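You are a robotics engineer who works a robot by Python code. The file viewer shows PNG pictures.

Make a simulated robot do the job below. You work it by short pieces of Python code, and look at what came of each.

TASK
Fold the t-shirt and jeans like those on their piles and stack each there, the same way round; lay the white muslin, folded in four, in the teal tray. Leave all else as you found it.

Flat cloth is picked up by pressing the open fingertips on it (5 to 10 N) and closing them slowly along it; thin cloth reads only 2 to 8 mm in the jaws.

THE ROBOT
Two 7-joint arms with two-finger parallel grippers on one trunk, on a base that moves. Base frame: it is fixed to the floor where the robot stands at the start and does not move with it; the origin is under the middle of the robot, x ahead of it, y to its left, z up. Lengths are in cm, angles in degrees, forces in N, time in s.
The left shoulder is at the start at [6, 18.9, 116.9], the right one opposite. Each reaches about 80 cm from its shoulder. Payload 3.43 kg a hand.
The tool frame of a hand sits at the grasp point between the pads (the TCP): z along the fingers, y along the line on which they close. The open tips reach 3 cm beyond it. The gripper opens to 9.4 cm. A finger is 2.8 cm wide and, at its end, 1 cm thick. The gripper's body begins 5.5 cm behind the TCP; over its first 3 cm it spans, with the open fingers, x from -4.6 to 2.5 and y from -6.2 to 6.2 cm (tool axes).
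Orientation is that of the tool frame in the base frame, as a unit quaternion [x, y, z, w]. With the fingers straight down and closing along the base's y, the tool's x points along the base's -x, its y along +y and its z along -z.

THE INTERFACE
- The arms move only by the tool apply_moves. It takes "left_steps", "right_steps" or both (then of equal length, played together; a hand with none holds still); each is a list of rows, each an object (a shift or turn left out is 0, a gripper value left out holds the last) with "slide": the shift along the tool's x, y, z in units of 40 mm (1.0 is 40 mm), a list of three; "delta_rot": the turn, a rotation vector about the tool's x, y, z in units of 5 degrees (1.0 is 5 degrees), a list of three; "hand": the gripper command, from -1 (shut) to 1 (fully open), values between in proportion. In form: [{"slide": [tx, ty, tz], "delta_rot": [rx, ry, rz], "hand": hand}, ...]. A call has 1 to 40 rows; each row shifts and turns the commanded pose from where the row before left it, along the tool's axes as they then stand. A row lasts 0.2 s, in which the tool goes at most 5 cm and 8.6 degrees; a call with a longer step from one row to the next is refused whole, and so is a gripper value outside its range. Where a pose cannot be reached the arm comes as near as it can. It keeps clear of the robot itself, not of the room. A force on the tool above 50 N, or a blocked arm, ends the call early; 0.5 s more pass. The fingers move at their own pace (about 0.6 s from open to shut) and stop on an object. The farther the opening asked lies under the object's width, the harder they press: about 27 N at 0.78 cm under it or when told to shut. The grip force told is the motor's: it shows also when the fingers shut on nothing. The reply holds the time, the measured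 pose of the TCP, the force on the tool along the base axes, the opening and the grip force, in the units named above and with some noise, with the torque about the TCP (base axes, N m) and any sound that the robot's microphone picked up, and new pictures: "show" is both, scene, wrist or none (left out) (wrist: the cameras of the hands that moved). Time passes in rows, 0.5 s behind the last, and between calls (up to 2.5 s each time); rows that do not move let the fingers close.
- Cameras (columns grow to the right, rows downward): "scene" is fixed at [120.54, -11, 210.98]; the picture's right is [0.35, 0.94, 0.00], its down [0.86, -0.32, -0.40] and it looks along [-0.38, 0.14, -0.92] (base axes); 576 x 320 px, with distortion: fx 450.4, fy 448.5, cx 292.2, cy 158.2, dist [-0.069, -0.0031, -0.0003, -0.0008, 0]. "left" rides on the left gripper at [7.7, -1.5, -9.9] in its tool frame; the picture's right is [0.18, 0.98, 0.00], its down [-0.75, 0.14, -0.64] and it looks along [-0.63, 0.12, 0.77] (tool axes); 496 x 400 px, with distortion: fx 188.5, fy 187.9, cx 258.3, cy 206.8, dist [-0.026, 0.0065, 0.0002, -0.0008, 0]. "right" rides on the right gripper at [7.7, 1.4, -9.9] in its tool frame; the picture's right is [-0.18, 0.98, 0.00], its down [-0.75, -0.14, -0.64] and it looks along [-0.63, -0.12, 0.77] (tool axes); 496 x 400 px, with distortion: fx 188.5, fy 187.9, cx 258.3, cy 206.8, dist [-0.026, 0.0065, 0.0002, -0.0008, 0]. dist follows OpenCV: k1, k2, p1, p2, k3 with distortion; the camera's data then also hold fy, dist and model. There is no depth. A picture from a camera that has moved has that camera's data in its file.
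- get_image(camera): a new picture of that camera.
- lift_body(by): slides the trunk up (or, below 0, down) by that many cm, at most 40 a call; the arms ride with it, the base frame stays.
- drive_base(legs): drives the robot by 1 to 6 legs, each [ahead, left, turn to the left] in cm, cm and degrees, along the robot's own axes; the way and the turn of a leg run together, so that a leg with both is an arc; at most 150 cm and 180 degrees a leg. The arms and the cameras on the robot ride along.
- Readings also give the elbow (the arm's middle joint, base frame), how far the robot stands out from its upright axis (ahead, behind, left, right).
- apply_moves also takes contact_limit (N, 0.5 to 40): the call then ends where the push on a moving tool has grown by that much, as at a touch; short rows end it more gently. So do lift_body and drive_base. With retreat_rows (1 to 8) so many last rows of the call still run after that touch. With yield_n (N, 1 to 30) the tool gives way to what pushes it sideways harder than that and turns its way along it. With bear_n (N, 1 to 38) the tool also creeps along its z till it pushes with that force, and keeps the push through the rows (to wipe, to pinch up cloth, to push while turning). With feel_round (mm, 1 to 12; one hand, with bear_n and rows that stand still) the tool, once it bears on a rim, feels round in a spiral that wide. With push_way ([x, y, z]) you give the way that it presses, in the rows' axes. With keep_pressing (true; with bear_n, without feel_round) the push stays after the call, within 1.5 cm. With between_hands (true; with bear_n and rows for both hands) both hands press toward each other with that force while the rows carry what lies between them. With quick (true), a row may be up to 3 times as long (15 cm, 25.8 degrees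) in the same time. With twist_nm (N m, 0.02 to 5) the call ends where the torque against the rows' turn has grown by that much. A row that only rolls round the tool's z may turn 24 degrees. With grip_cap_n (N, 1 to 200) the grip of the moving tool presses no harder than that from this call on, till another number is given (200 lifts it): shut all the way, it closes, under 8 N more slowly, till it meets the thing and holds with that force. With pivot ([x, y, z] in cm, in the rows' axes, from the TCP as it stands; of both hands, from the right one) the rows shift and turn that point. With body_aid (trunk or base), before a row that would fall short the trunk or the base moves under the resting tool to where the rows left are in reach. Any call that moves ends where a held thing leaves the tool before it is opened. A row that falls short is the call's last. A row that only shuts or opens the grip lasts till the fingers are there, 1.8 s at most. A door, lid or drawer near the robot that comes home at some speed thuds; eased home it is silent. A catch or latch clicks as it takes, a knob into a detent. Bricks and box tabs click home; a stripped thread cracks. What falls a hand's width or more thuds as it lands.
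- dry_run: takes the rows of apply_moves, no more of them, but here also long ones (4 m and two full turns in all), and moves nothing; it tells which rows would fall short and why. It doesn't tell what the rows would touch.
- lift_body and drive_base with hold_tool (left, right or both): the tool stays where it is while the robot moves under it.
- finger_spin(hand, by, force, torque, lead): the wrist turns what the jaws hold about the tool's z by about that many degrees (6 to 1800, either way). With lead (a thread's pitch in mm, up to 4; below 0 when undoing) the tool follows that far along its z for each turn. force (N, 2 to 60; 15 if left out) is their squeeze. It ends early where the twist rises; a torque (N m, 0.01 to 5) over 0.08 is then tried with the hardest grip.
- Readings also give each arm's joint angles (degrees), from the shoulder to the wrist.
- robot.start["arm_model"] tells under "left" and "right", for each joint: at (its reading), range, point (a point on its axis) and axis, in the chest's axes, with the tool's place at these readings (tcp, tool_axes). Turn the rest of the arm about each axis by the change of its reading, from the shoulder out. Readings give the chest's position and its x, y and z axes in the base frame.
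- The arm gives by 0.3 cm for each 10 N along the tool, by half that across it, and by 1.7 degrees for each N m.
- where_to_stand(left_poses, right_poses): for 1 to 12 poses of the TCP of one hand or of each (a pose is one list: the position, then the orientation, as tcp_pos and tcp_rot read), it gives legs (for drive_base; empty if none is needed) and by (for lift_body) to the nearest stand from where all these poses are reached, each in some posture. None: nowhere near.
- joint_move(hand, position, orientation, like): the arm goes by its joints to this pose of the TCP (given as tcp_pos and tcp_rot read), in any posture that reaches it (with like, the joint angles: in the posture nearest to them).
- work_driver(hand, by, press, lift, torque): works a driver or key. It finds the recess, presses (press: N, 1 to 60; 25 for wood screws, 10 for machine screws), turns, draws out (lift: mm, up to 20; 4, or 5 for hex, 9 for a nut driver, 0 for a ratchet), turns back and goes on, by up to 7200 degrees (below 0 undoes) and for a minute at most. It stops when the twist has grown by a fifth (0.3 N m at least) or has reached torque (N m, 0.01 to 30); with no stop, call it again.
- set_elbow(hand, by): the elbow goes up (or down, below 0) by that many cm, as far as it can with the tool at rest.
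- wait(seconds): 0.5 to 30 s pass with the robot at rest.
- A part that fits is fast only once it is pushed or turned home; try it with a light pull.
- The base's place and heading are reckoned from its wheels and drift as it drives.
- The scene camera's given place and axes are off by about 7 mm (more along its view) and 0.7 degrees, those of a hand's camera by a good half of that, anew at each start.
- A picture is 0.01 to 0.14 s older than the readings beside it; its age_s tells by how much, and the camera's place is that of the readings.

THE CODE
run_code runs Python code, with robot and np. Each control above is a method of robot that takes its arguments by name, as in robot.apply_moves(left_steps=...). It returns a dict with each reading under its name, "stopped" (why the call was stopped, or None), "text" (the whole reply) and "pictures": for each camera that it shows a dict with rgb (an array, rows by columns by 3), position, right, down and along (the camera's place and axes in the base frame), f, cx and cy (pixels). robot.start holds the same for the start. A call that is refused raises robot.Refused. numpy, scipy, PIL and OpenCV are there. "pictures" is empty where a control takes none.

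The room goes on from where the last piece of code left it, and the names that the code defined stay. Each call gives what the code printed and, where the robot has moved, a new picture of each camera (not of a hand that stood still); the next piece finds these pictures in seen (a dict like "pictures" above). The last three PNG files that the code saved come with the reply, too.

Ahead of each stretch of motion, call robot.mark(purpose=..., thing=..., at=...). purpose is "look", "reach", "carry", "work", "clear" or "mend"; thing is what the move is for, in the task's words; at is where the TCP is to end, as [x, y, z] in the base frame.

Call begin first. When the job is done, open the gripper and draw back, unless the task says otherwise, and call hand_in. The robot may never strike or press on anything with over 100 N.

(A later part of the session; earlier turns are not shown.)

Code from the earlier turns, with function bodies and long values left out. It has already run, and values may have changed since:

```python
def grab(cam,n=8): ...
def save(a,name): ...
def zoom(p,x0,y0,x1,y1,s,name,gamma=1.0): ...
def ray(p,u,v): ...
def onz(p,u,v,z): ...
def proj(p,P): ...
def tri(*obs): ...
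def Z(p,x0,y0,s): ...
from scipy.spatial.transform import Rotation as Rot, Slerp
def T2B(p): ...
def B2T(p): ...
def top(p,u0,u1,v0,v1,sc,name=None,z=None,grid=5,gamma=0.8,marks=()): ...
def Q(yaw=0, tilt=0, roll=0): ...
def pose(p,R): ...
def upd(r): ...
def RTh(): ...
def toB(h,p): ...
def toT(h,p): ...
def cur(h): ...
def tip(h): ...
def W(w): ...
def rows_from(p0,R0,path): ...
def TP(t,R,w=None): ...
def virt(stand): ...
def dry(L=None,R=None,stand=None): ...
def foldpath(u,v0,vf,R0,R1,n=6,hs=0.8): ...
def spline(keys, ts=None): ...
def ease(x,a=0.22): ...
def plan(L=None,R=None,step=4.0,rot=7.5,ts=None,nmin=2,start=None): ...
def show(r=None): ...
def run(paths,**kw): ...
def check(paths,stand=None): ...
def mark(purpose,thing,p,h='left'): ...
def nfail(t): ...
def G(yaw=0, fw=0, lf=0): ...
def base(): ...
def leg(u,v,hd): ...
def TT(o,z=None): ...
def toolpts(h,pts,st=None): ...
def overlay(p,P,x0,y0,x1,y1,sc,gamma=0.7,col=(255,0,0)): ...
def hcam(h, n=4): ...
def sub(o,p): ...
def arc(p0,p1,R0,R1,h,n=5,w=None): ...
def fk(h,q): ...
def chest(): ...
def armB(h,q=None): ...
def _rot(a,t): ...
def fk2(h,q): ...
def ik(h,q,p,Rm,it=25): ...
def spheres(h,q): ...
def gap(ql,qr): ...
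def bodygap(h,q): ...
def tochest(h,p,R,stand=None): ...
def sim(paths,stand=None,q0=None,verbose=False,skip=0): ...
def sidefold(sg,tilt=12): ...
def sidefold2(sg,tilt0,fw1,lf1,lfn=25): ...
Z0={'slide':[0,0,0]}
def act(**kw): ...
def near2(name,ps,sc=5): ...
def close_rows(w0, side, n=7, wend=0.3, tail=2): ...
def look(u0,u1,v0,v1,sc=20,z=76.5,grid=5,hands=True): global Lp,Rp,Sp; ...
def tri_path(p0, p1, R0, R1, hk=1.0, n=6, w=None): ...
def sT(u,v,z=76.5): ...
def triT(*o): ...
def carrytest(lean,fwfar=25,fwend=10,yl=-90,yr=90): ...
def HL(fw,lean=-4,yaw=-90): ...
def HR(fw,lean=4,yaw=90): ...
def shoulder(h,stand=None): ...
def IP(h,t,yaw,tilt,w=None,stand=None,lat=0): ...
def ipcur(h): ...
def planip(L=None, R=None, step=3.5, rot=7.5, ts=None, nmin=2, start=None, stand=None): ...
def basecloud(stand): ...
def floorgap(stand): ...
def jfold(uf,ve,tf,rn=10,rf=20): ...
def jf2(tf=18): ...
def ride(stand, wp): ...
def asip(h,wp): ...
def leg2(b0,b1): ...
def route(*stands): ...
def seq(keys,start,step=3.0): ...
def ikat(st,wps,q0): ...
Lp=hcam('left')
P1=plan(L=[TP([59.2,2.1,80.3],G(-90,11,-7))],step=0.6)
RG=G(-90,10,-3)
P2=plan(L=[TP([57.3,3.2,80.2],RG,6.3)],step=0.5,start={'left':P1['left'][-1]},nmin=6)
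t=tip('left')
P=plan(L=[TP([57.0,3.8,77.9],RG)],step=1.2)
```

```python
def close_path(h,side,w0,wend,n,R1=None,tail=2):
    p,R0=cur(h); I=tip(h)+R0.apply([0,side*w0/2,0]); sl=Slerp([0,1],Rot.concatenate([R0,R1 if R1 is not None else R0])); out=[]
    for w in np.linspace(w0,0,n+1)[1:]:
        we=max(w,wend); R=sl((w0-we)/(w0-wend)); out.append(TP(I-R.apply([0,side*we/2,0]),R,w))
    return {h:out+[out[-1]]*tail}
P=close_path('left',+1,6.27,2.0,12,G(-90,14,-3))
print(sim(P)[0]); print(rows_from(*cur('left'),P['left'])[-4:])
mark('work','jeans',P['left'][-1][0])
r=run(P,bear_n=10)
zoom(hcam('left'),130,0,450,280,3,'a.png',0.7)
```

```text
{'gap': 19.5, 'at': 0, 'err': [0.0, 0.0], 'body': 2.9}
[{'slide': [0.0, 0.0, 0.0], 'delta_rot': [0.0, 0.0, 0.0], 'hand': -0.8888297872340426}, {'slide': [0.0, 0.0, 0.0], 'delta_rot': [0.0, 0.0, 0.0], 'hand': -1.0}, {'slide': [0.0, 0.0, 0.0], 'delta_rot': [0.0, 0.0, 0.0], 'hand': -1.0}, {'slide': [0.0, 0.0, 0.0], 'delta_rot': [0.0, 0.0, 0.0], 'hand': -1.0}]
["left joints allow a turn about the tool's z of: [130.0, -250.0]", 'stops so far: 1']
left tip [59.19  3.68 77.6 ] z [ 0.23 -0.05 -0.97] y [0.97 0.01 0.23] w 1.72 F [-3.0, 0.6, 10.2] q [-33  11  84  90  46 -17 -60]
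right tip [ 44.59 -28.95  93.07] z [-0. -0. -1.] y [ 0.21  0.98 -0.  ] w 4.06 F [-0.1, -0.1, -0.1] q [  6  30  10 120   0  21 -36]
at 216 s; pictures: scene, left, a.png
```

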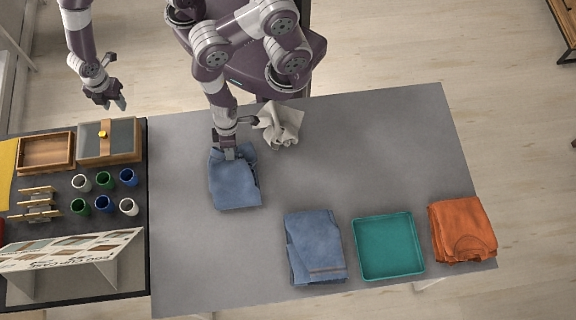

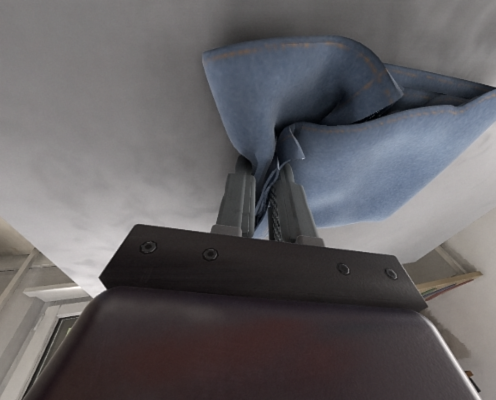

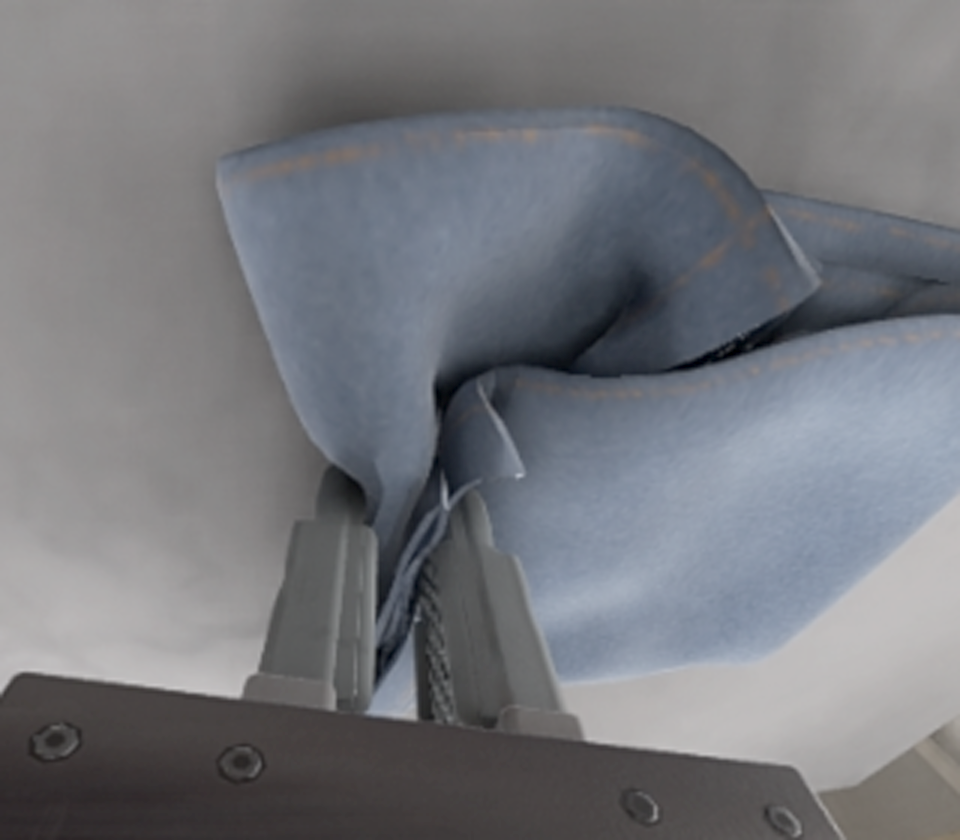

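```python
K=[TP([59.6,3.7,79.5],G(-90,13,-3)),TP([63,3.8,86.5],G(-90,8,-3)),TP([69,4.2,93.5],G(-90,4,-3)),TP([75,6,98.5],G(-75,2,-2)),TP([78,13,100.5],G(-20,0,0)),TP([79.5,21,100.5],G(45,0,0)),TP([80,26.7,100],G(90,0,0))]
P=plan(L=K,step=3.0)
K2=[TP([83,26.7,98],G(90,0,0)),TP([91.5,26.7,91.5],G(90,-5,0)),TP([99,26.7,84],G(90,-10,0)),TP([104.5,26.7,84],G(90,0,0))]
P2=plan(L=K2,step=3,start={'left':P['left'][-1]})
print(sim({'left':P['left']+P2['left']},verbose=True)[0]); check(P); check({'left':P['left']+P2['left']})
```

```text
0 19.9 [0. 0.] 3.5 [-33.  11.  84.  91.  46. -17. -61.] [  6.  30.  10. 120.  -0.  21. -36.]
1 20.0 [0. 0.] 3.5 [-32.  11.  83.  91.  46. -17. -61.] [  6.  30.  10. 120.  -0.  21. -36.]
2 20.1 [0. 0.] 3.6 [-32.  10.  82.  93.  47. -16. -62.] [  6.  30.  10. 120.  -0.  21. -36.]
3 20.3 [0. 0.] 3.8 [-31.   9.  81.  95.  47. -16. -62.] [  6.  30.  10. 120.  -0.  21. -36.]
4 20.7 [0. 0.] 4.1 [-30.   7.  80.  97.  47. -15. -64.] [  6.  30.  10. 120.  -0.  21. -36.]
5 21.2 [0. 0.] 4.5 [-29.   6.  78.  99.  47. -14. -65.] [  6.  30.  10. 120.  -0.  21. -36.]
6 21.9 [0. 0.] 4.8 [-26.   5.  74. 102.  47. -13. -68.] [  6.  30.  10. 120.  -0.  21. -36.]
7 22.7 [0. 0.] 4.8 [-24.   4.  70. 106.  47. -11. -71.] [  6.  30.  10. 120.  -0.  21. -36.]
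8 23.6 [0. 0.] 5.1 [-21.   4.  65. 110.  47.  -9. -74.] [  6.  30.  10. 120.  -0.  21. -36.]
9 24.6 [0. 0.] 5.9 [-17.   6.  58. 114.  48.  -7. -78.] [  6.  30.  10. 120.  -0.  21. -36.]
10 25.3 [0. 0.] 6.9 [-14.   9.  49. 120.  49.  -5. -83.] [  6.  30.  10. 120.  -0.  21. -36.]
11 25.7 [0. 0.] 8.1 [-10.  14.  35. 127.  50.  -4. -88.] [  6.  30.  10. 120.  -0.  21. -36.]
12 26.5 [0. 0.] 9.6 [ -6.  25.  12. 138.  53.  -2. -94.] [  6.  30.  10. 120.  -0.  21. -36.]
13 27.5 [0. 0.] 11.3 [ -2.  32.  -6. 145.  -7.   4. -39.] [  6.  30.  10. 120.  -0.  21. -36.]
14 27.8 [0. 0.] 12.6 [  2.  31.  -9. 143.  -1.  11. -44.] [  6.  30.  10. 120.  -0.  21. -36.]
15 27.8 [0. 0.] 13.9 [  6.  30. -11. 140.   1.  18. -45.] [  6.  30.  10. 120.  -0.  21. -36.]
16 27.8 [0. 0.] 14.6 [  8.  30. -12. 138.   2.  22. -43.] [  6.  30.  10. 120.  -0.  21. -36.]
17 27.8 [0. 0.] 14.5 [ 10.  30. -13. 137.   1.  23. -40.] [  6.  30.  10. 120.  -0.  21. -36.]
18 27.8 [0. 0.] 14.3 [ 11.  29. -13. 137.   1.  25. -36.] [  6.  30.  10. 120.  -0.  21. -36.]
19 27.8 [0. 0.] 14.0 [ 12.  29. -13. 137.   1.  25. -33.] [  6.  30.  10. 120.  -0.  21. -36.]
20 27.8 [0. 0.] 13.7 [ 13.  29. -13. 136.   1.  26. -29.] [  6.  30.  10. 120.  -0.  21. -36.]
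21 27.8 [0. 0.] 13.5 [ 15.  29. -14. 136.   1.  27. -25.] [  6.  30.  10. 120.  -0.  21. -36.]
22 27.8 [0. 0.] 13.2 [ 16.  29. -14. 136.   0.  28. -22.] [  6.  30.  10. 120.  -0.  21. -36.]
23 27.8 [0. 0.] 13.0 [ 17.  28. -14. 136.   0.  28. -18.] [  6.  30.  10. 120.  -0.  21. -36.]
24 27.8 [0. 0.] 12.8 [ 18.  28. -14. 136.   0.  29. -14.] [  6.  30.  10. 120.  -0.  21. -36.]
25 27.8 [0. 0.] 12.6 [ 19.  28. -14. 136.   0.  29. -11.] [  6.  30.  10. 120.  -0.  21. -36.]
26 27.8 [0. 0.] 12.4 [ 20.  28. -14. 136.   0.  30.  -7.] [  6.  30.  10. 120.  -0.  21. -36.]
27 27.8 [0. 0.] 12.4 [ 21.  28. -14. 136.   0.  30.  -4.] [  6.  30.  10. 120.  -0.  21. -36.]
28 27.8 [0. 0.] 12.3 [ 22.  28. -14. 136.   0.  30.   0.] [  6.  30.  10. 120.  -0.  21. -36.]
29 27.8 [0. 0.] 12.3 [ 23.  28. -14. 136.   0.  30.   4.] [  6.  30.  10. 120.  -0.  21. -36.]
30 27.8 [0. 0.] 12.3 [ 24.  28. -14. 136.   0.  30.   7.] [  6.  30.  10. 120.  -0.  21. -36.]
31 27.8 [0. 0.] 12.4 [ 26.  28. -14. 136.   0.  30.  11.] [  6.  30.  10. 120.  -0.  21. -36.]
32 27.8 [0. 0.] 12.5 [ 27.  28. -14. 136.   0.  30.  14.] [  6.  30.  10. 120.  -0.  21. -36.]
33 27.8 [0. 0.] 12.6 [ 28.  28. -14. 136.   0.  30.  18.] [  6.  30.  10. 120.  -0.  21. -36.]
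34 27.8 [0. 0.] 12.8 [ 29.  28. -14. 136.   0.  30.  22.] [  6.  30.  10. 120.  -0.  21. -36.]
35 27.8 [0. 0.] 13.1 [ 30.  28. -14. 136.   0.  30.  25.] [  6.  30.  10. 120.  -0.  21. -36.]
36 27.8 [0. 0.] 13.3 [ 31.  28. -14. 137.   0.  30.  29.] [  6.  30.  10. 120.  -0.  21. -36.]
37 27.8 [0. 0.] 13.6 [ 32.  28. -14. 137.   0.  30.  32.] [  6.  30.  10. 120.  -0.  21. -36.]
38 27.8 [0. 0.] 14.0 [ 33.  28. -14. 137.   0.  30.  36.] [  6.  30.  10. 120.  -0.  21. -36.]
39 27.8 [0. 0.] 14.3 [ 34.  28. -14. 137.   0.  30.  40.] [  6.  30.  10. 120.  -0.  21. -36.]
40 27.8 [0. 0.] 14.7 [ 35.  28. -14. 137.   0.  30.  43.] [  6.  30.  10. 120.  -0.  21. -36.]
41 27.8 [0. 0.] 15.2 [ 36.  28. -14. 137.   0.  30.  47.] [  6.  30.  10. 120.  -0.  21. -36.]
42 27.8 [0. 0.] 15.6 [ 37.  28. -14. 137.   0.  30.  50.] [  6.  30.  10. 120.  -0.  21. -36.]
43 27.8 [0. 0.] 16.1 [ 39.  28. -14. 136.   0.  30.  54.] [  6.  30.  10. 120.  -0.  21. -36.]
44 27.8 [0. 0.] 16.4 [ 40.  28. -14. 136.   0.  30.  58.] [  6.  30.  10. 120.  -0.  21. -36.]
45 27.8 [0. 0.] 16.3 [ 41.  28. -14. 136.   0.  30.  61.] [  6.  30.  10. 120.  -0.  21. -36.]
46 27.8 [0. 0.] 16.2 [ 42.  28. -14. 136.   0.  30.  65.] [  6.  30.  10. 120.  -0.  21. -36.]
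47 27.8 [0. 0.] 16.1 [ 43.  28. -14. 136.   0.  30.  68.] [  6.  30.  10. 120.  -0.  21. -36.]
48 27.8 [0. 0.] 16.0 [ 44.  28. -14. 136.   0.  30.  71.] [  6.  30.  10. 120.  -0.  21. -36.]
49 27.8 [0. 0.] 15.9 [ 44.  28. -14. 136.   0.  30.  73.] [  6.  30.  10. 120.  -0.  21. -36.]
50 27.8 [0. 0.] 15.9 [ 45.  28. -14. 136.   0.  30.  76.] [  6.  30.  10. 120.  -0.  21. -36.]
51 27.8 [0. 0.] 15.9 [ 46.  29. -14. 136.   0.  30.  78.] [  6.  30.  10. 120.  -0.  21. -36.]
52 27.8 [0. 0.] 15.8 [ 46.  29. -14. 136.   0.  30.  80.] [  6.  30.  10. 120.  -0.  21. -36.]
53 27.8 [0. 0.] 15.8 [ 47.  29. -14. 136.   0.  30.  81.] [  6.  30.  10. 120.  -0.  21. -36.]
54 27.8 [0. 0.] 15.8 [ 47.  29. -14. 136.   0.  30.  82.] [  6.  30.  10. 120.  -0.  21. -36.]
55 27.8 [0. 0.] 15.8 [ 47.  29. -14. 136.   0.  29.  83.] [  6.  30.  10. 120.  -0.  21. -36.]
56 27.8 [0. 0.] 15.8 [ 48.  29. -14. 136.   0.  29.  84.] [  6.  30.  10. 120.  -0.  21. -36.]
57 27.8 [0. 0.] 15.8 [ 48.  29. -14. 136.   0.  29.  85.] [  6.  30.  10. 120.  -0.  21. -36.]
58 27.8 [0. 0.] 15.8 [ 48.  29. -14. 136.   0.  29.  85.] [  6.  30.  10. 120.  -0.  21. -36.]
59 27.8 [0. 0.] 16.1 [ 48.  30. -14. 135.   0.  29.  85.] [  6.  30.  10. 120.  -0.  21. -36.]
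60 27.8 [0. 0.] 16.5 [ 48.  31. -14. 133.   0.  29.  85.] [  6.  30.  10. 120.  -0.  21. -36.]
61 27.8 [0. 0.] 16.5 [ 47.  35. -14. 130.   0.  29.  85.] [  6.  30.  10. 120.  -0.  21. -36.]
62 27.8 [0. 0.] 16.5 [ 47.  39. -14. 125.  -0.  31.  85.] [  6.  30.  10. 120.  -0.  21. -36.]
63 27.8 [0. 0.] 16.5 [ 47.  44. -14. 119.  -0.  33.  86.] [  6.  30.  10. 120.  -0.  21. -36.]
64 27.8 [0. 0.] 16.5 [ 47.  49. -14. 113.  -0.  35.  86.] [  6.  30.  10. 120.  -0.  21. -36.]
65 27.8 [0. 0.] 16.5 [ 46.  54. -15. 107.  -0.  38.  87.] [  6.  30.  10. 120.  -0.  21. -36.]
66 27.8 [0. 0.] 16.5 [ 46.  59. -15. 100.  -0.  41.  87.] [  6.  30.  10. 120.  -0.  21. -36.]
67 27.8 [0. 0.] 16.5 [ 46.  65. -16.  93.  -1.  44.  87.] [  6.  30.  10. 120.  -0.  21. -36.]
68 27.8 [0. 0.] 16.5 [ 46.  71. -16.  85.  -1.  47.  87.] [  6.  30.  10. 120.  -0.  21. -36.]
69 27.8 [0. 0.] 16.5 [ 46.  78. -17.  76.  -1.  52.  87.] [  6.  30.  10. 120.  -0.  21. -36.]
70 27.8 [1. 0.] 16.5 [ 46.  82. -21.  74.  -1.  53.  87.] [  6.  30.  10. 120.  -0.  21. -36.]
71 27.8 [0.5 0. ] 16.5 [ 45.  80. -12.  64.  -0.  53.  87.] [  6.  30.  10. 120.  -0.  21. -36.]
72 27.8 [0.3 0. ] 16.5 [ 45.  82. -12.  60.  -0.  53.  87.] [  6.  30.  10. 120.  -0.  21. -36.]
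73 27.8 [0.2 0. ] 16.5 [ 45.  83. -12.  57.  -0.  53.  87.] [  6.  30.  10. 120.  -0.  21. -36.]
74 27.8 [0.2 0. ] 16.5 [ 45.  83. -12.  56.   0.  53.  87.] [  6.  30.  10. 120.  -0.  21. -36.]
{'gap': 19.9, 'at': 0, 'err': [1.0, 0.0], 'body': 3.5}
59 rows: left hand would fall short: row 8, 9, 10, 11, 12, 13, 14, 15, 16, 17, 18, 19, 20, 21, 22, 23, 24, 25, 26, 27, 28, 29, 30 (row 8: joint 4 at its end (1 is at the shoulder); short by 3.9 cm and 4.0 degrees; another posture of the arm reaches the last pose; with body_aid the robot looks for a place from which the rows are in reach)
75 rows: left hand would fall short: row 8, 9, 10, 11, 12, 13, 14, 15, 16, 17, 18, 19, 20, 21, 22, 23, 24, 25, 26, 27, 28, 29, 30, 31, 32, 33, 34, 35, 36, 37, 38 (row 8: joint 4 at its end (1 is at the shoulder); short by 3.9 cm and 4.0 degrees; another posture of the arm reaches the last pose; with body_aid the robot looks for a place from which the rows are in reach)
at 216 s; pictures: scene
```

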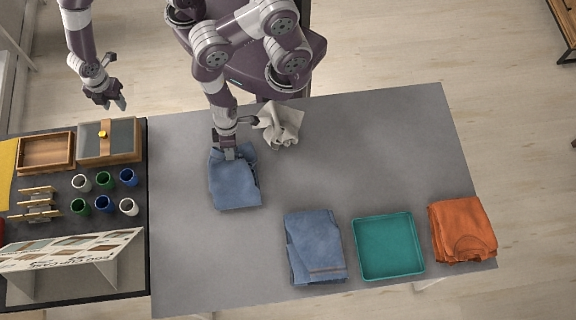

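```python
am=robot.start['arm_model']['left']
js=am['joints'] if isinstance(am,dict) and 'joints' in am else am
try:
    for j in js: print(j['range'],np.round(j['point'],1),np.round(j['axis'],2),j['at'])
except Exception as e: print(am)
def tryK(K,step=3.0):
    P=plan(L=K,step=step); s_,q=sim(P); print(s_,q['left'].round()); check(P); return P
Ka=[TP([59.7,3.7,79.5],G(-90,11,-2)),TP([64,3.8,86],G(-90,-2,3)),TP([71,4,92.5],G(-90,-12,6)),TP([77,6,97.5],G(-75,-14,5)),TP([79.5,13,100],G(-20,-14,2)),TP([80,21,100],G(45,-14,0)),TP([80.5,26.7,99.5],G(90,-14,0))]
Pa=tryK(Ka)
Kb=[TP([59.7,3.7,79.5],G(-90,11,-2)),TP([65,3.8,85.5],G(-90,-5,3)),TP([72,4,92],G(-90,-18,8)),TP([78,6,97.5],G(-75,-22,6)),TP([80,13,100],G(-20,-22,2)),TP([80,21,100],G(45,-22,0)),TP([80.5,26.7,99.5],G(90,-22,0))]
Pb=tryK(Kb)
```

```text
{'at': [17.2, 21.69, 21.34, 106.68, 0.19, 30.71, -17.19], 'range': [[-129.0, 129.0], [-18.0, 155.0], [-26.0, 95.0], [2.0, 147.0], [-164.0, 164.0], [-115.0, 55.0], [-172.0, 172.0]], 'point': [[5.84, 18.81, -9.94], [5.83, 18.81, 0.06], [11.41, 20.53, 14.82], [24.17, 24.48, 24.08], [31.21, 26.66, 18.37], [40.09, 29.41, 2.51], [40.06, 29.39, -4.49]], 'axis': [[-0.0015, -0.0006, 1.0], [-0.2957, 0.9553, 0.0002], [-0.2957, 0.9553, 0.0002], [-0.2957, 0.9553, 0.0002], [-0.4832, -0.1497, 0.8626], [-0.2985, 0.9544, -0.0015], [0.0048, 0.0031, 1.0]], 'slides': [False, False, False, False, False, False, False], 'tcp': [40.0, 29.35, -17.99], 'tool_axes': [[-1.0, -0.0031, 0.0048], [-0.0031, 1.0, -0.0031], [-0.0048, -0.0031, -1.0]]}
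{'gap': 19.9, 'at': 0, 'err': [0.0, 0.0], 'body': 3.5} [ 47.  43. -23. 126.  -1.  49.  87.]
61 rows: every row is in reach
{'gap': 19.9, 'at': 0, 'err': [2.3, 0.0], 'body': 3.5} [ 47.  46. -24. 123.  -2.  53.  87.]
63 rows: left hand would fall short: row 10, 11, 12, 13, 14, 15, 16, 17, 18, 19, 20, 21, 22, 23, 24, 25, 26, 27, 28, 29, 30, 31, 32 (row 10: joint 6 at its end (1 is at the shoulder); short by 1.9 cm and 4.0 degrees; the last pose is in reach with the trunk moved by 5.0 cm; with body_aid the robot looks for a place from which the rows are in reach)
at 216 s; pictures: scene
```

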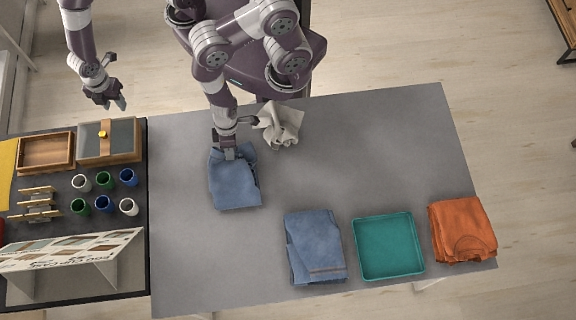

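```python
Ka=[TP([59.7,3.7,79.5],G(-90,11,-2)),TP([64,3.8,86],G(-90,-2,3)),TP([71,4,92.5],G(-90,-12,6)),TP([77,5,98],G(-80,-13,5)),TP([79,12,101.5],G(-20,-12,2)),TP([79.5,20.5,101.8],G(45,-12,0)),TP([80,26.7,101],G(90,-12,0))]
Pa=plan(L=Ka,step=3.0,rot=8.0); print(sim(Pa)[0]); t_=check(Pa)
if 'every row' in t_:
    mark('carry','jeans',Ka[-1][0])
    r=run(Pa)
    look(60,108,0,44,18,81)
```

```text
{'gap': 19.9, 'at': 0, 'err': [0.0, 0.0], 'body': 3.5}
62 rows: every row is in reach
["left joints allow a turn about the tool's z of: [200.0, -140.0]", 'stops so far: 1']
["left joints allow a turn about the tool's z of: [250.0, -80.0]", 'stops so far: 1']
left tip [ 80.09  26.82 100.68] z [-0.21 -0.   -0.98] y [-0.98  0.    0.21] w 1.52 F [-0.5, -0.4, -1.7] q [ 47  33 -13 124  -1  47  86]
right tip [ 44.74 -28.88  93.09] z [-0.01 -0.   -1.  ] y [ 0.21  0.98 -0.  ] w 4.06 F [0.1, -0.2, 0.0] q [  6  28  12 119   0  21 -36]
at 231 s; pictures: scene, left, s.png, h.png
```

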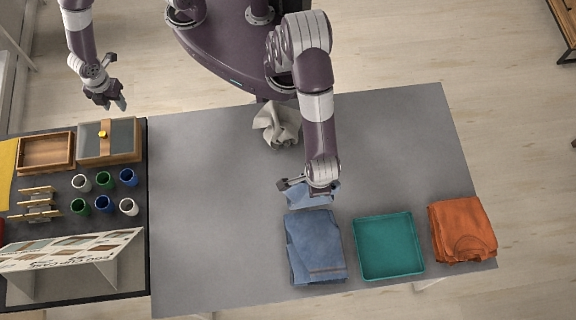

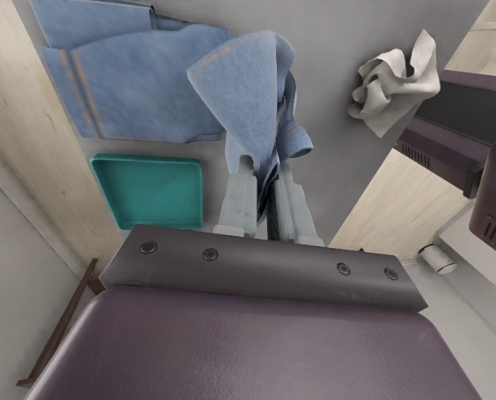

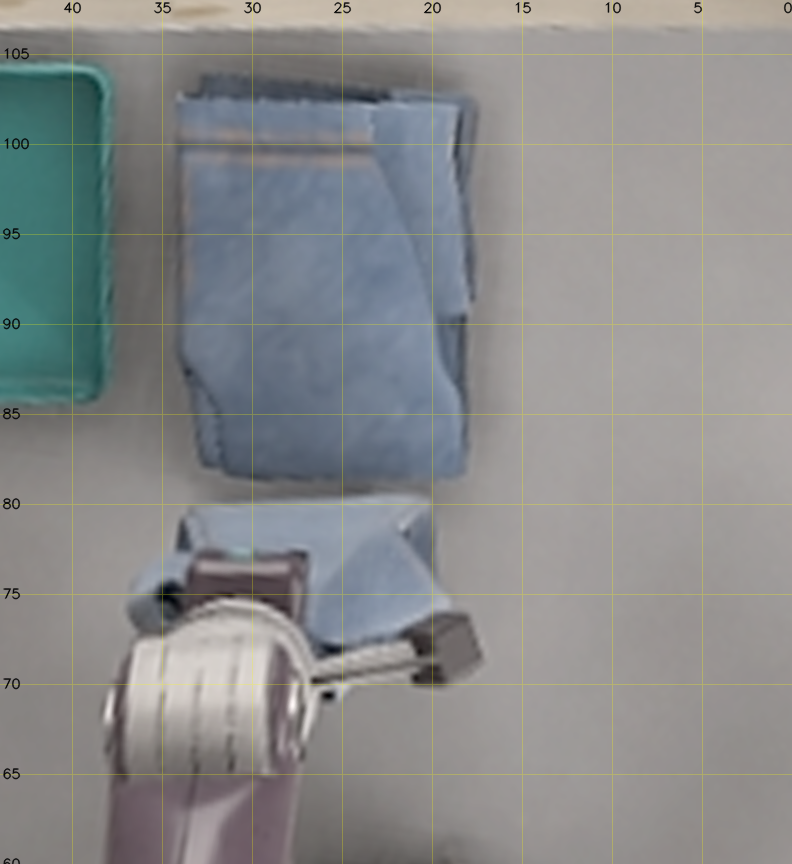

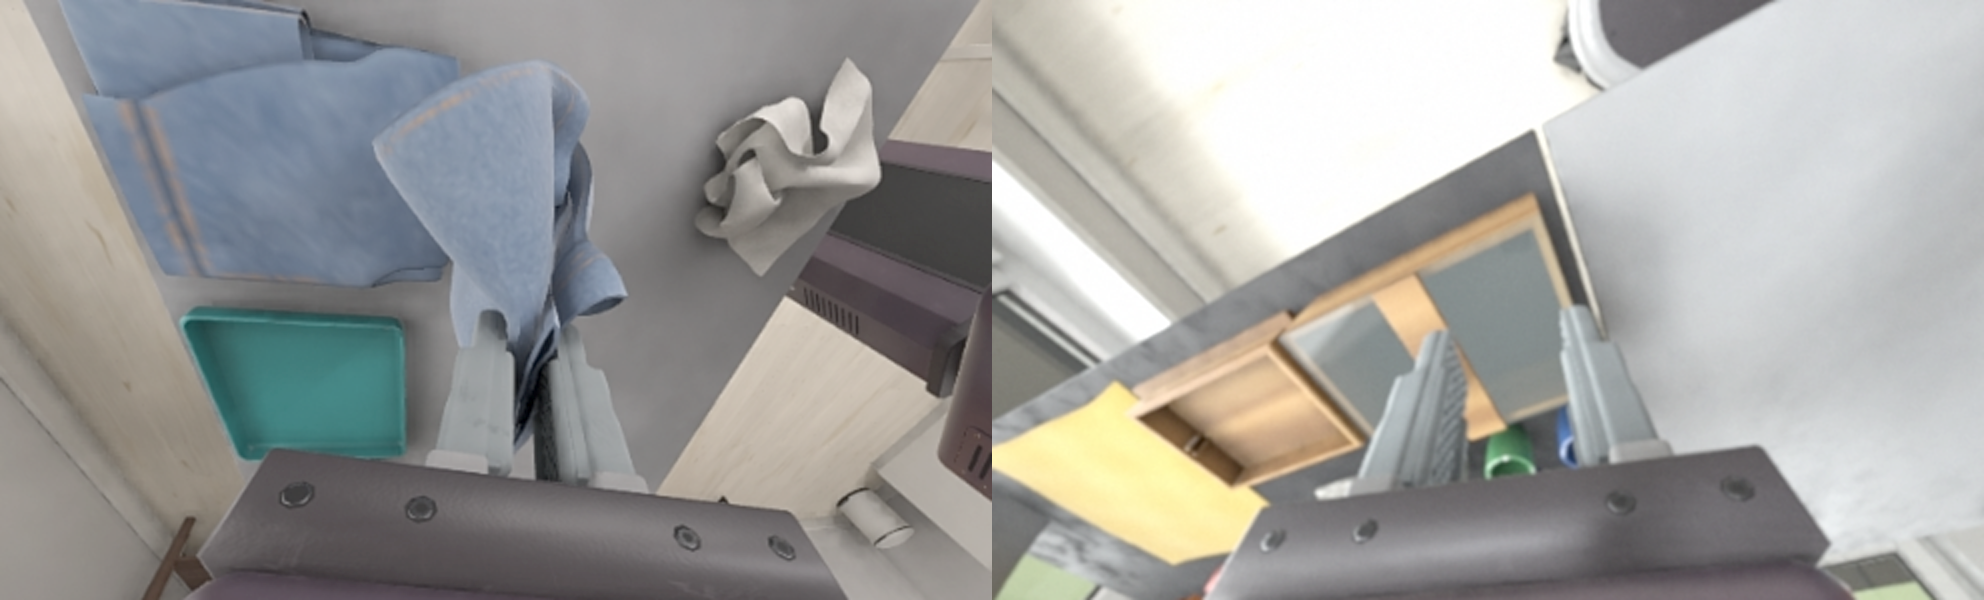

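```python
K=[TP([81.5,25.3,98.6],G(90,-12,0)),TP([86,25.6,95.2],G(90,-11,0)),TP([91.8,26.1,90.6],G(90,-9,0)),TP([95.8,26.5,86.6],G(90,-7,0)),TP([98,26.7,84.3],G(90,-6,0))]
P=plan(L=K,step=1.8); print(sim(P)[0]); t_=check(P)
if 'every row' in t_:
    mark('carry','jeans',K[-1][0])
    r=run(P)
    look(72,108,6,44,22,82); t=tip('left')
    top(Lp,76,108,12,40,30,'a.png',z=81.5,grid=2,marks=[t[:2]])
```

```text
{'gap': 27.8, 'at': 3, 'err': [0.0, 0.0], 'body': 16.4}
19 rows: every row is in reach
["left joints allow a turn about the tool's z of: [260.0, -80.0]", 'stops so far: 1']
left tip [97.93 26.77 84.3 ] z [-0.11  0.01 -0.99] y [-0.99  0.    0.11] w 1.52 F [-1.6, -0.4, 0.1] q [ 46  74 -12  77  -1  48  87]
right tip [ 44.73 -28.86  93.09] z [-0.01 -0.   -1.  ] y [ 0.21  0.98 -0.  ] w 4.06 F [0.1, -0.2, 0.0] q [  6  28  12 119   0  21 -36]
at 236 s; pictures: scene, left, s.png, h.png, a.png
```

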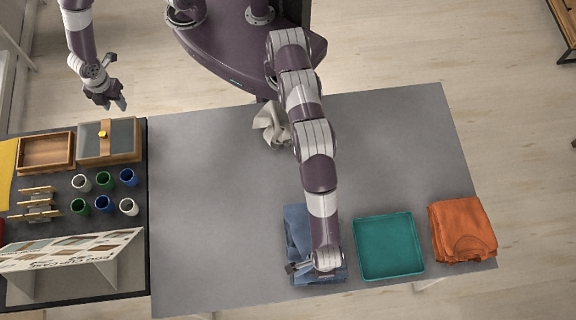

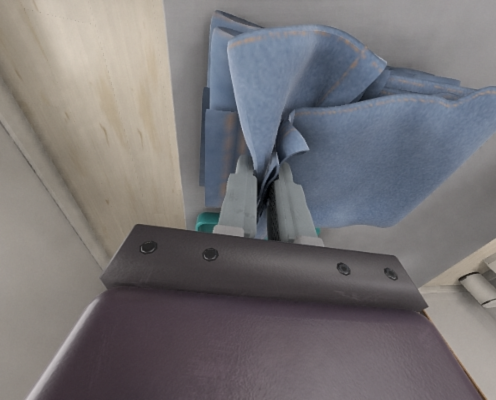

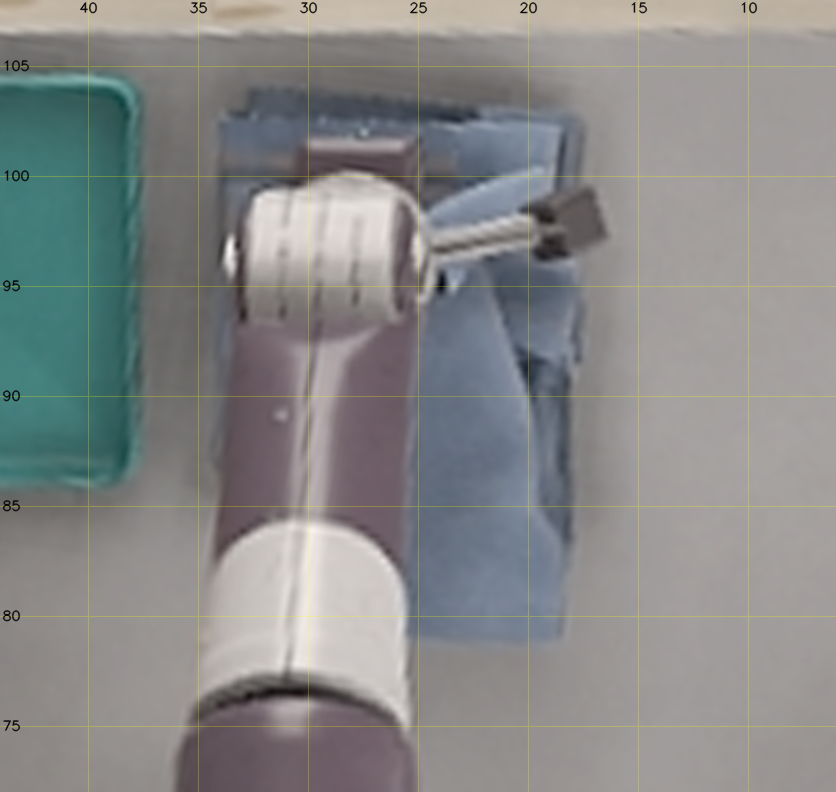

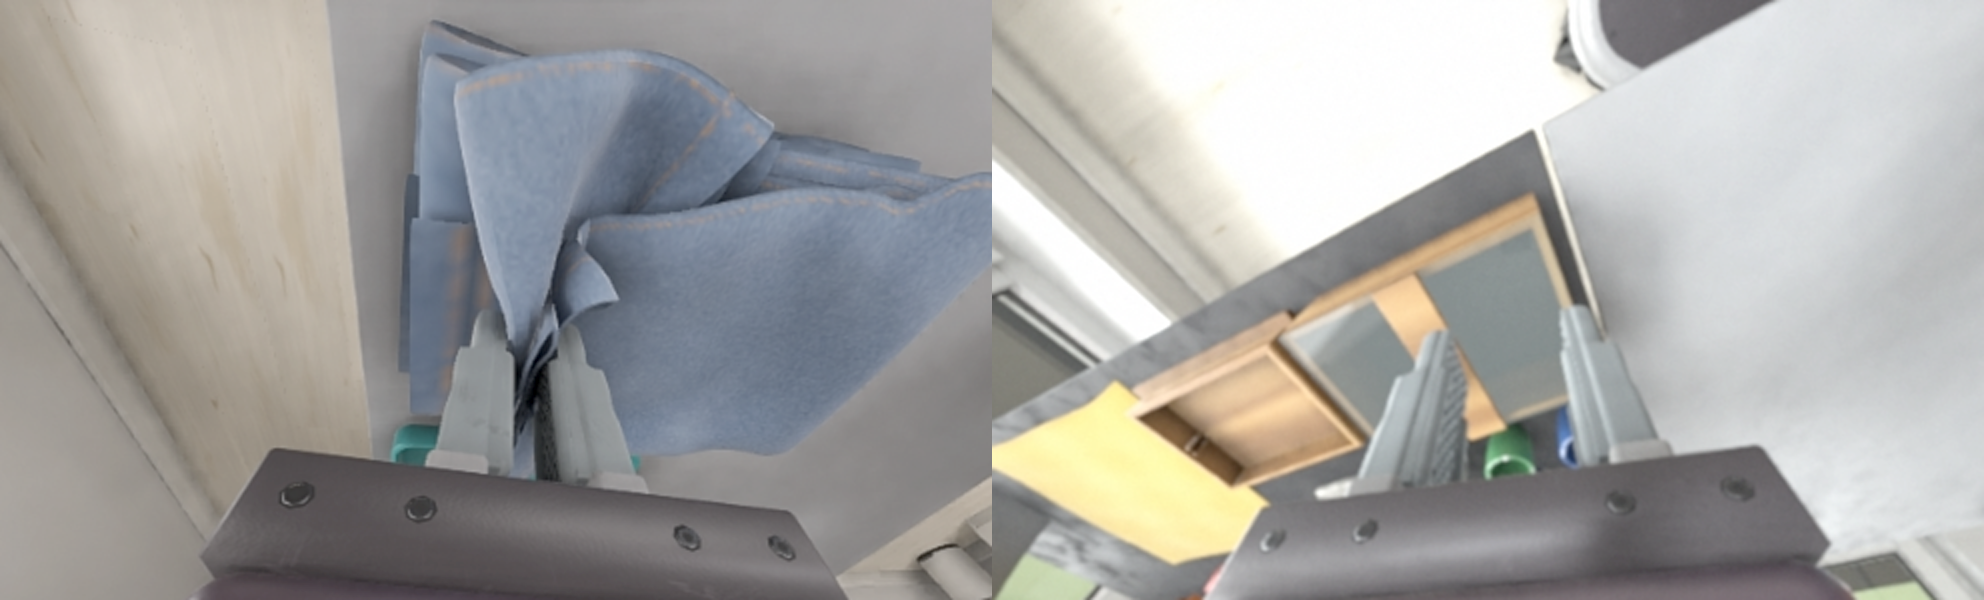

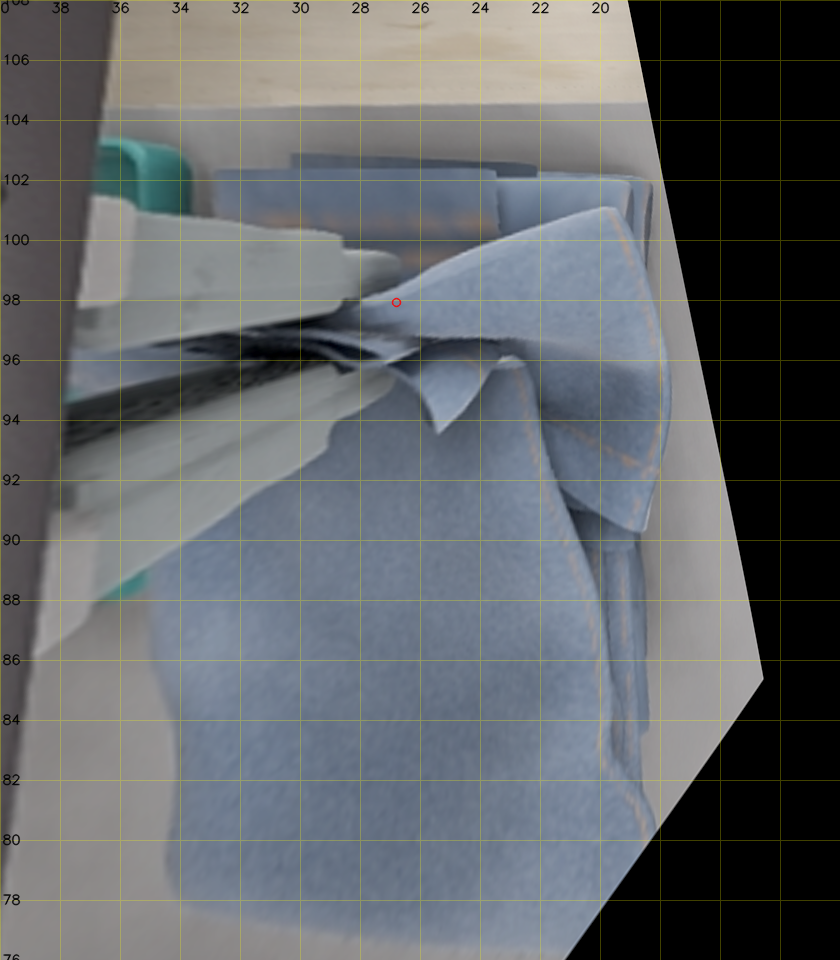

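```python
K=[TP([99.9,26.7,83.7],G(90,-6,0))]
P=plan(L=K,step=0.7)
P2=plan(L=[TP([102.1,26.7,83.6],G(90,-3,0),5.8)],step=0.5,start={'left':P['left'][-1]},nmin=5)
print(sim({'left':P['left']+P2['left']})[0]); t_=check({'left':P['left']+P2['left']})
if 'every row' in t_:
    mark('carry','jeans',K[-1][0])
    r=run(P)
    look(72,108,6,44,22,82); t=tip('left')
    top(Lp,76,108,12,40,30,'a.png',z=81.5,grid=2,marks=[t[:2]])
```

```text
{'gap': 27.8, 'at': 9, 'err': [0.0, 0.0], 'body': 16.3}
10 rows: every row is in reach
["left joints allow a turn about the tool's z of: [260.0, -80.0]", 'stops so far: 1']
left tip [99.87 26.7  83.85] z [-0.1  -0.   -0.99] y [-0.99 -0.    0.1 ] w 1.55 F [-1.7, 0.2, 0.5] q [ 46  78 -14  70   0  51  87]
right tip [ 44.73 -28.86  93.09] z [-0.01 -0.   -1.  ] y [ 0.21  0.98 -0.  ] w 4.06 F [0.0, -0.2, 0.0] q [  6  28  12 119   0  21 -36]
at 237 s; pictures: scene, left, s.png, h.png, a.png
```

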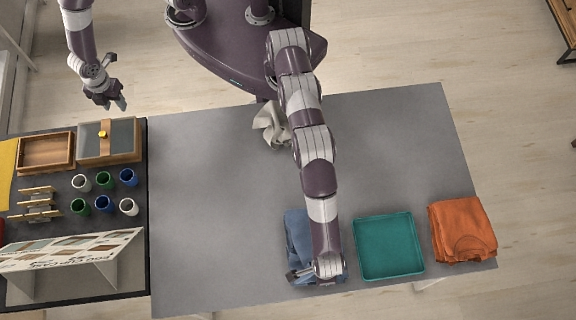

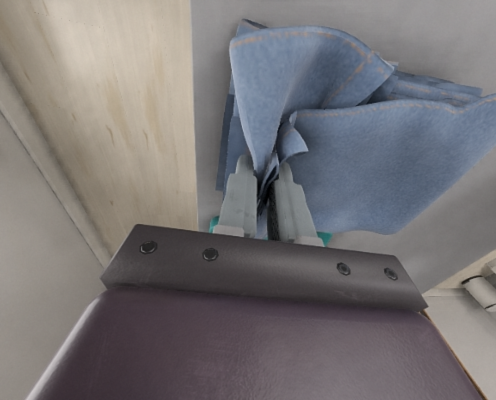

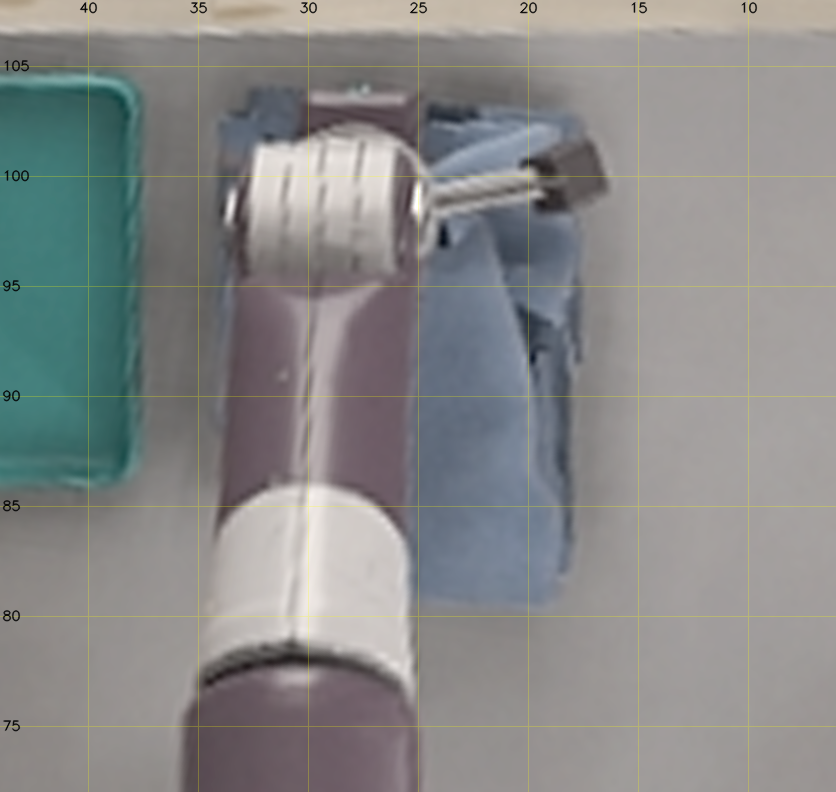

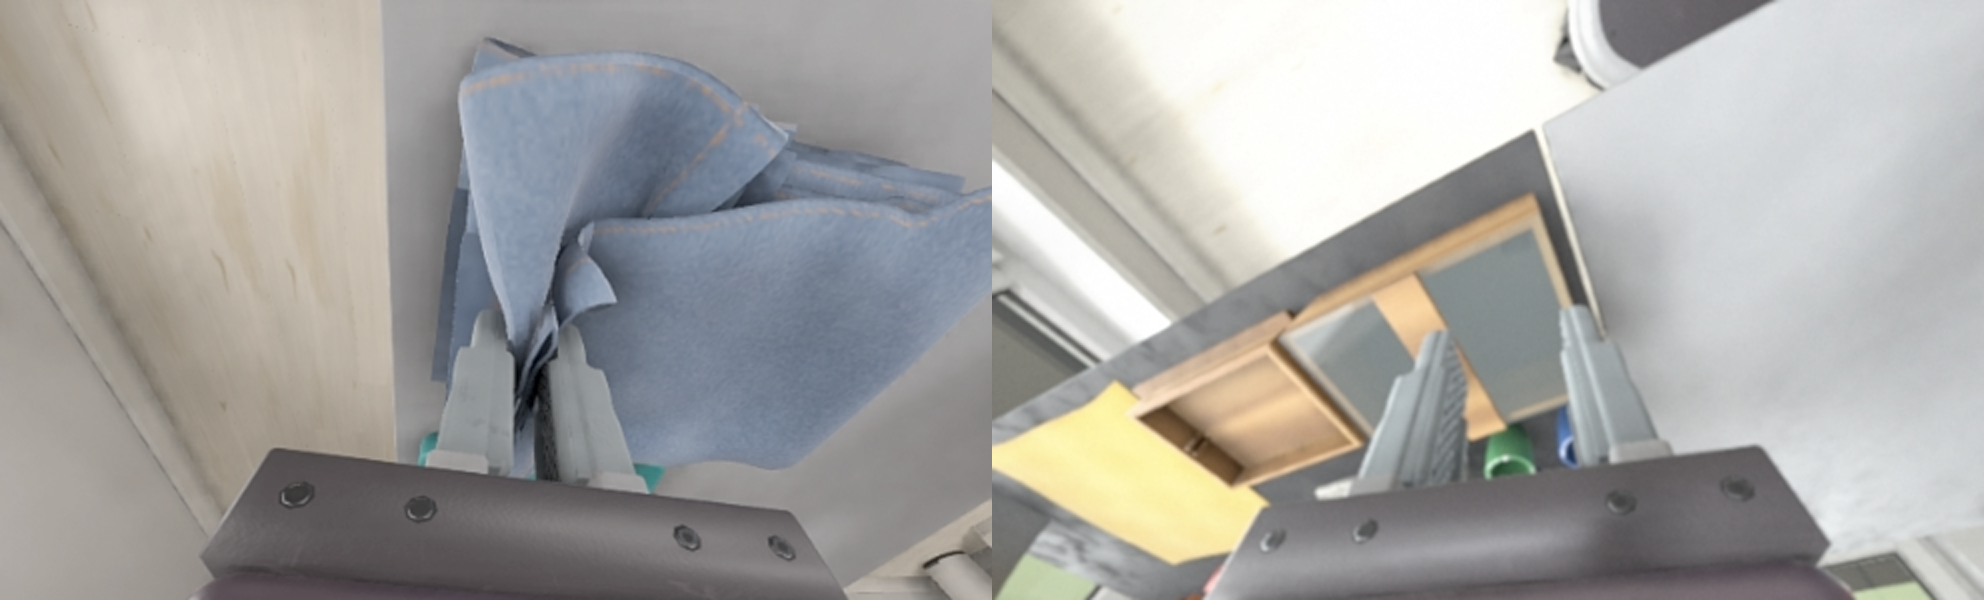

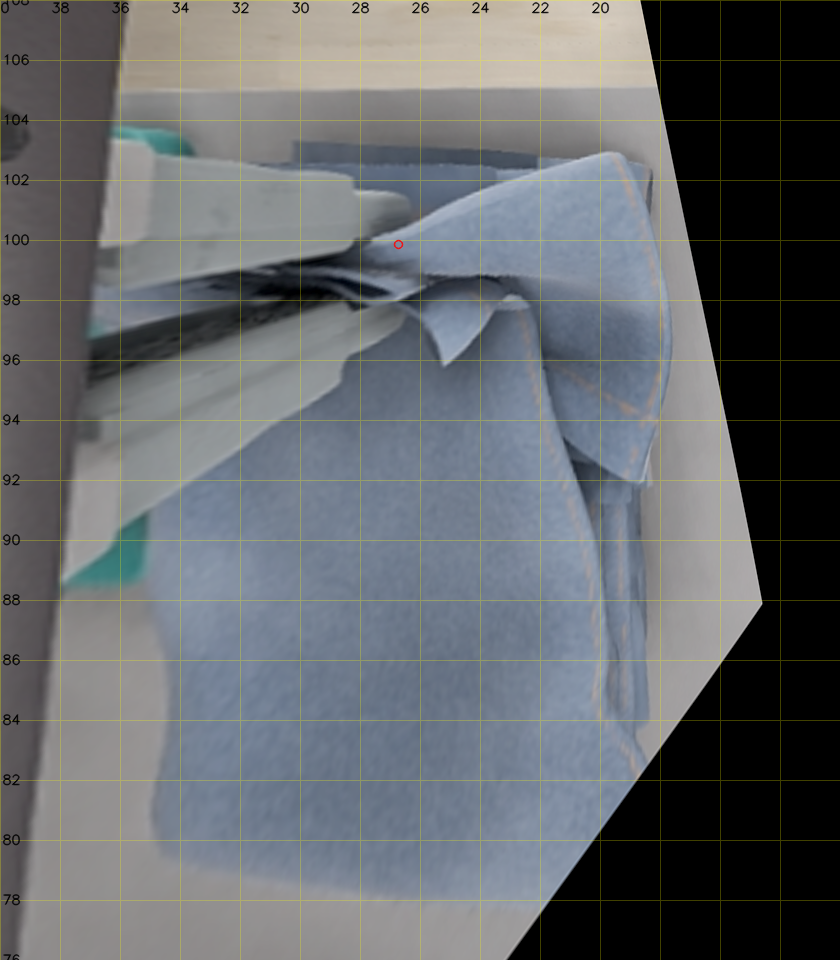

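```python
show()
K=[TP([101.9,26.7,83.9],G(90,-3,0),5.6),TP([104,26.3,84.2],G(90,3,0),5.6),TP([106.8,25.8,84.3],G(90,10,0),5.6),TP([107.5,25.8,88],G(90,16,0),5.6)]
P=plan(L=K,step=1.2,ts=[0,4,6.2,9,12.5])
print(sim(P)[0]); t_=check(P)
if 'every row' in t_:
    mark('clear','jeans',K[-1][0])
    r=run(P)
    look(72,108,6,44,22,82); t=tip('left')
    top(Lp,76,108,12,40,30,'a.png',z=83,grid=2,marks=[t[:2]])
```

```text
left tip [99.87 26.7  83.85] z [-0.1  -0.   -0.99] y [-0.99 -0.    0.1 ] w 1.55 F [-1.7, 0.2, 0.5] q [ 46  78 -14  70   0  51  87]
right tip [ 44.73 -28.86  93.09] z [-0.01 -0.   -1.  ] y [ 0.21  0.98 -0.  ] w 4.06 F [0.0, -0.2, 0.0] q [  6  28  12 119   0  21 -36]
{'gap': 27.8, 'at': 9, 'err': [0.0, 0.0], 'body': 16.3}
15 rows: every row is in reach
["left joints allow a turn about the tool's z of: [260.0, -80.0]", 'stops so far: 1']
left tip [107.59  25.9   87.91] z [ 0.28 -0.01 -0.96] y [-0.96 -0.   -0.28] w 5.61 F [-0.4, -0.4, 0.1] q [ 45  71 -12  76   2  29  86]
right tip [ 44.75 -28.87  93.09] z [-0.01 -0.   -1.  ] y [ 0.21  0.98 -0.  ] w 4.06 F [0.0, -0.3, -0.1] q [  6  28  12 119   0  21 -36]
at 240 s; pictures: scene, left, s.png, h.png, a.png
```

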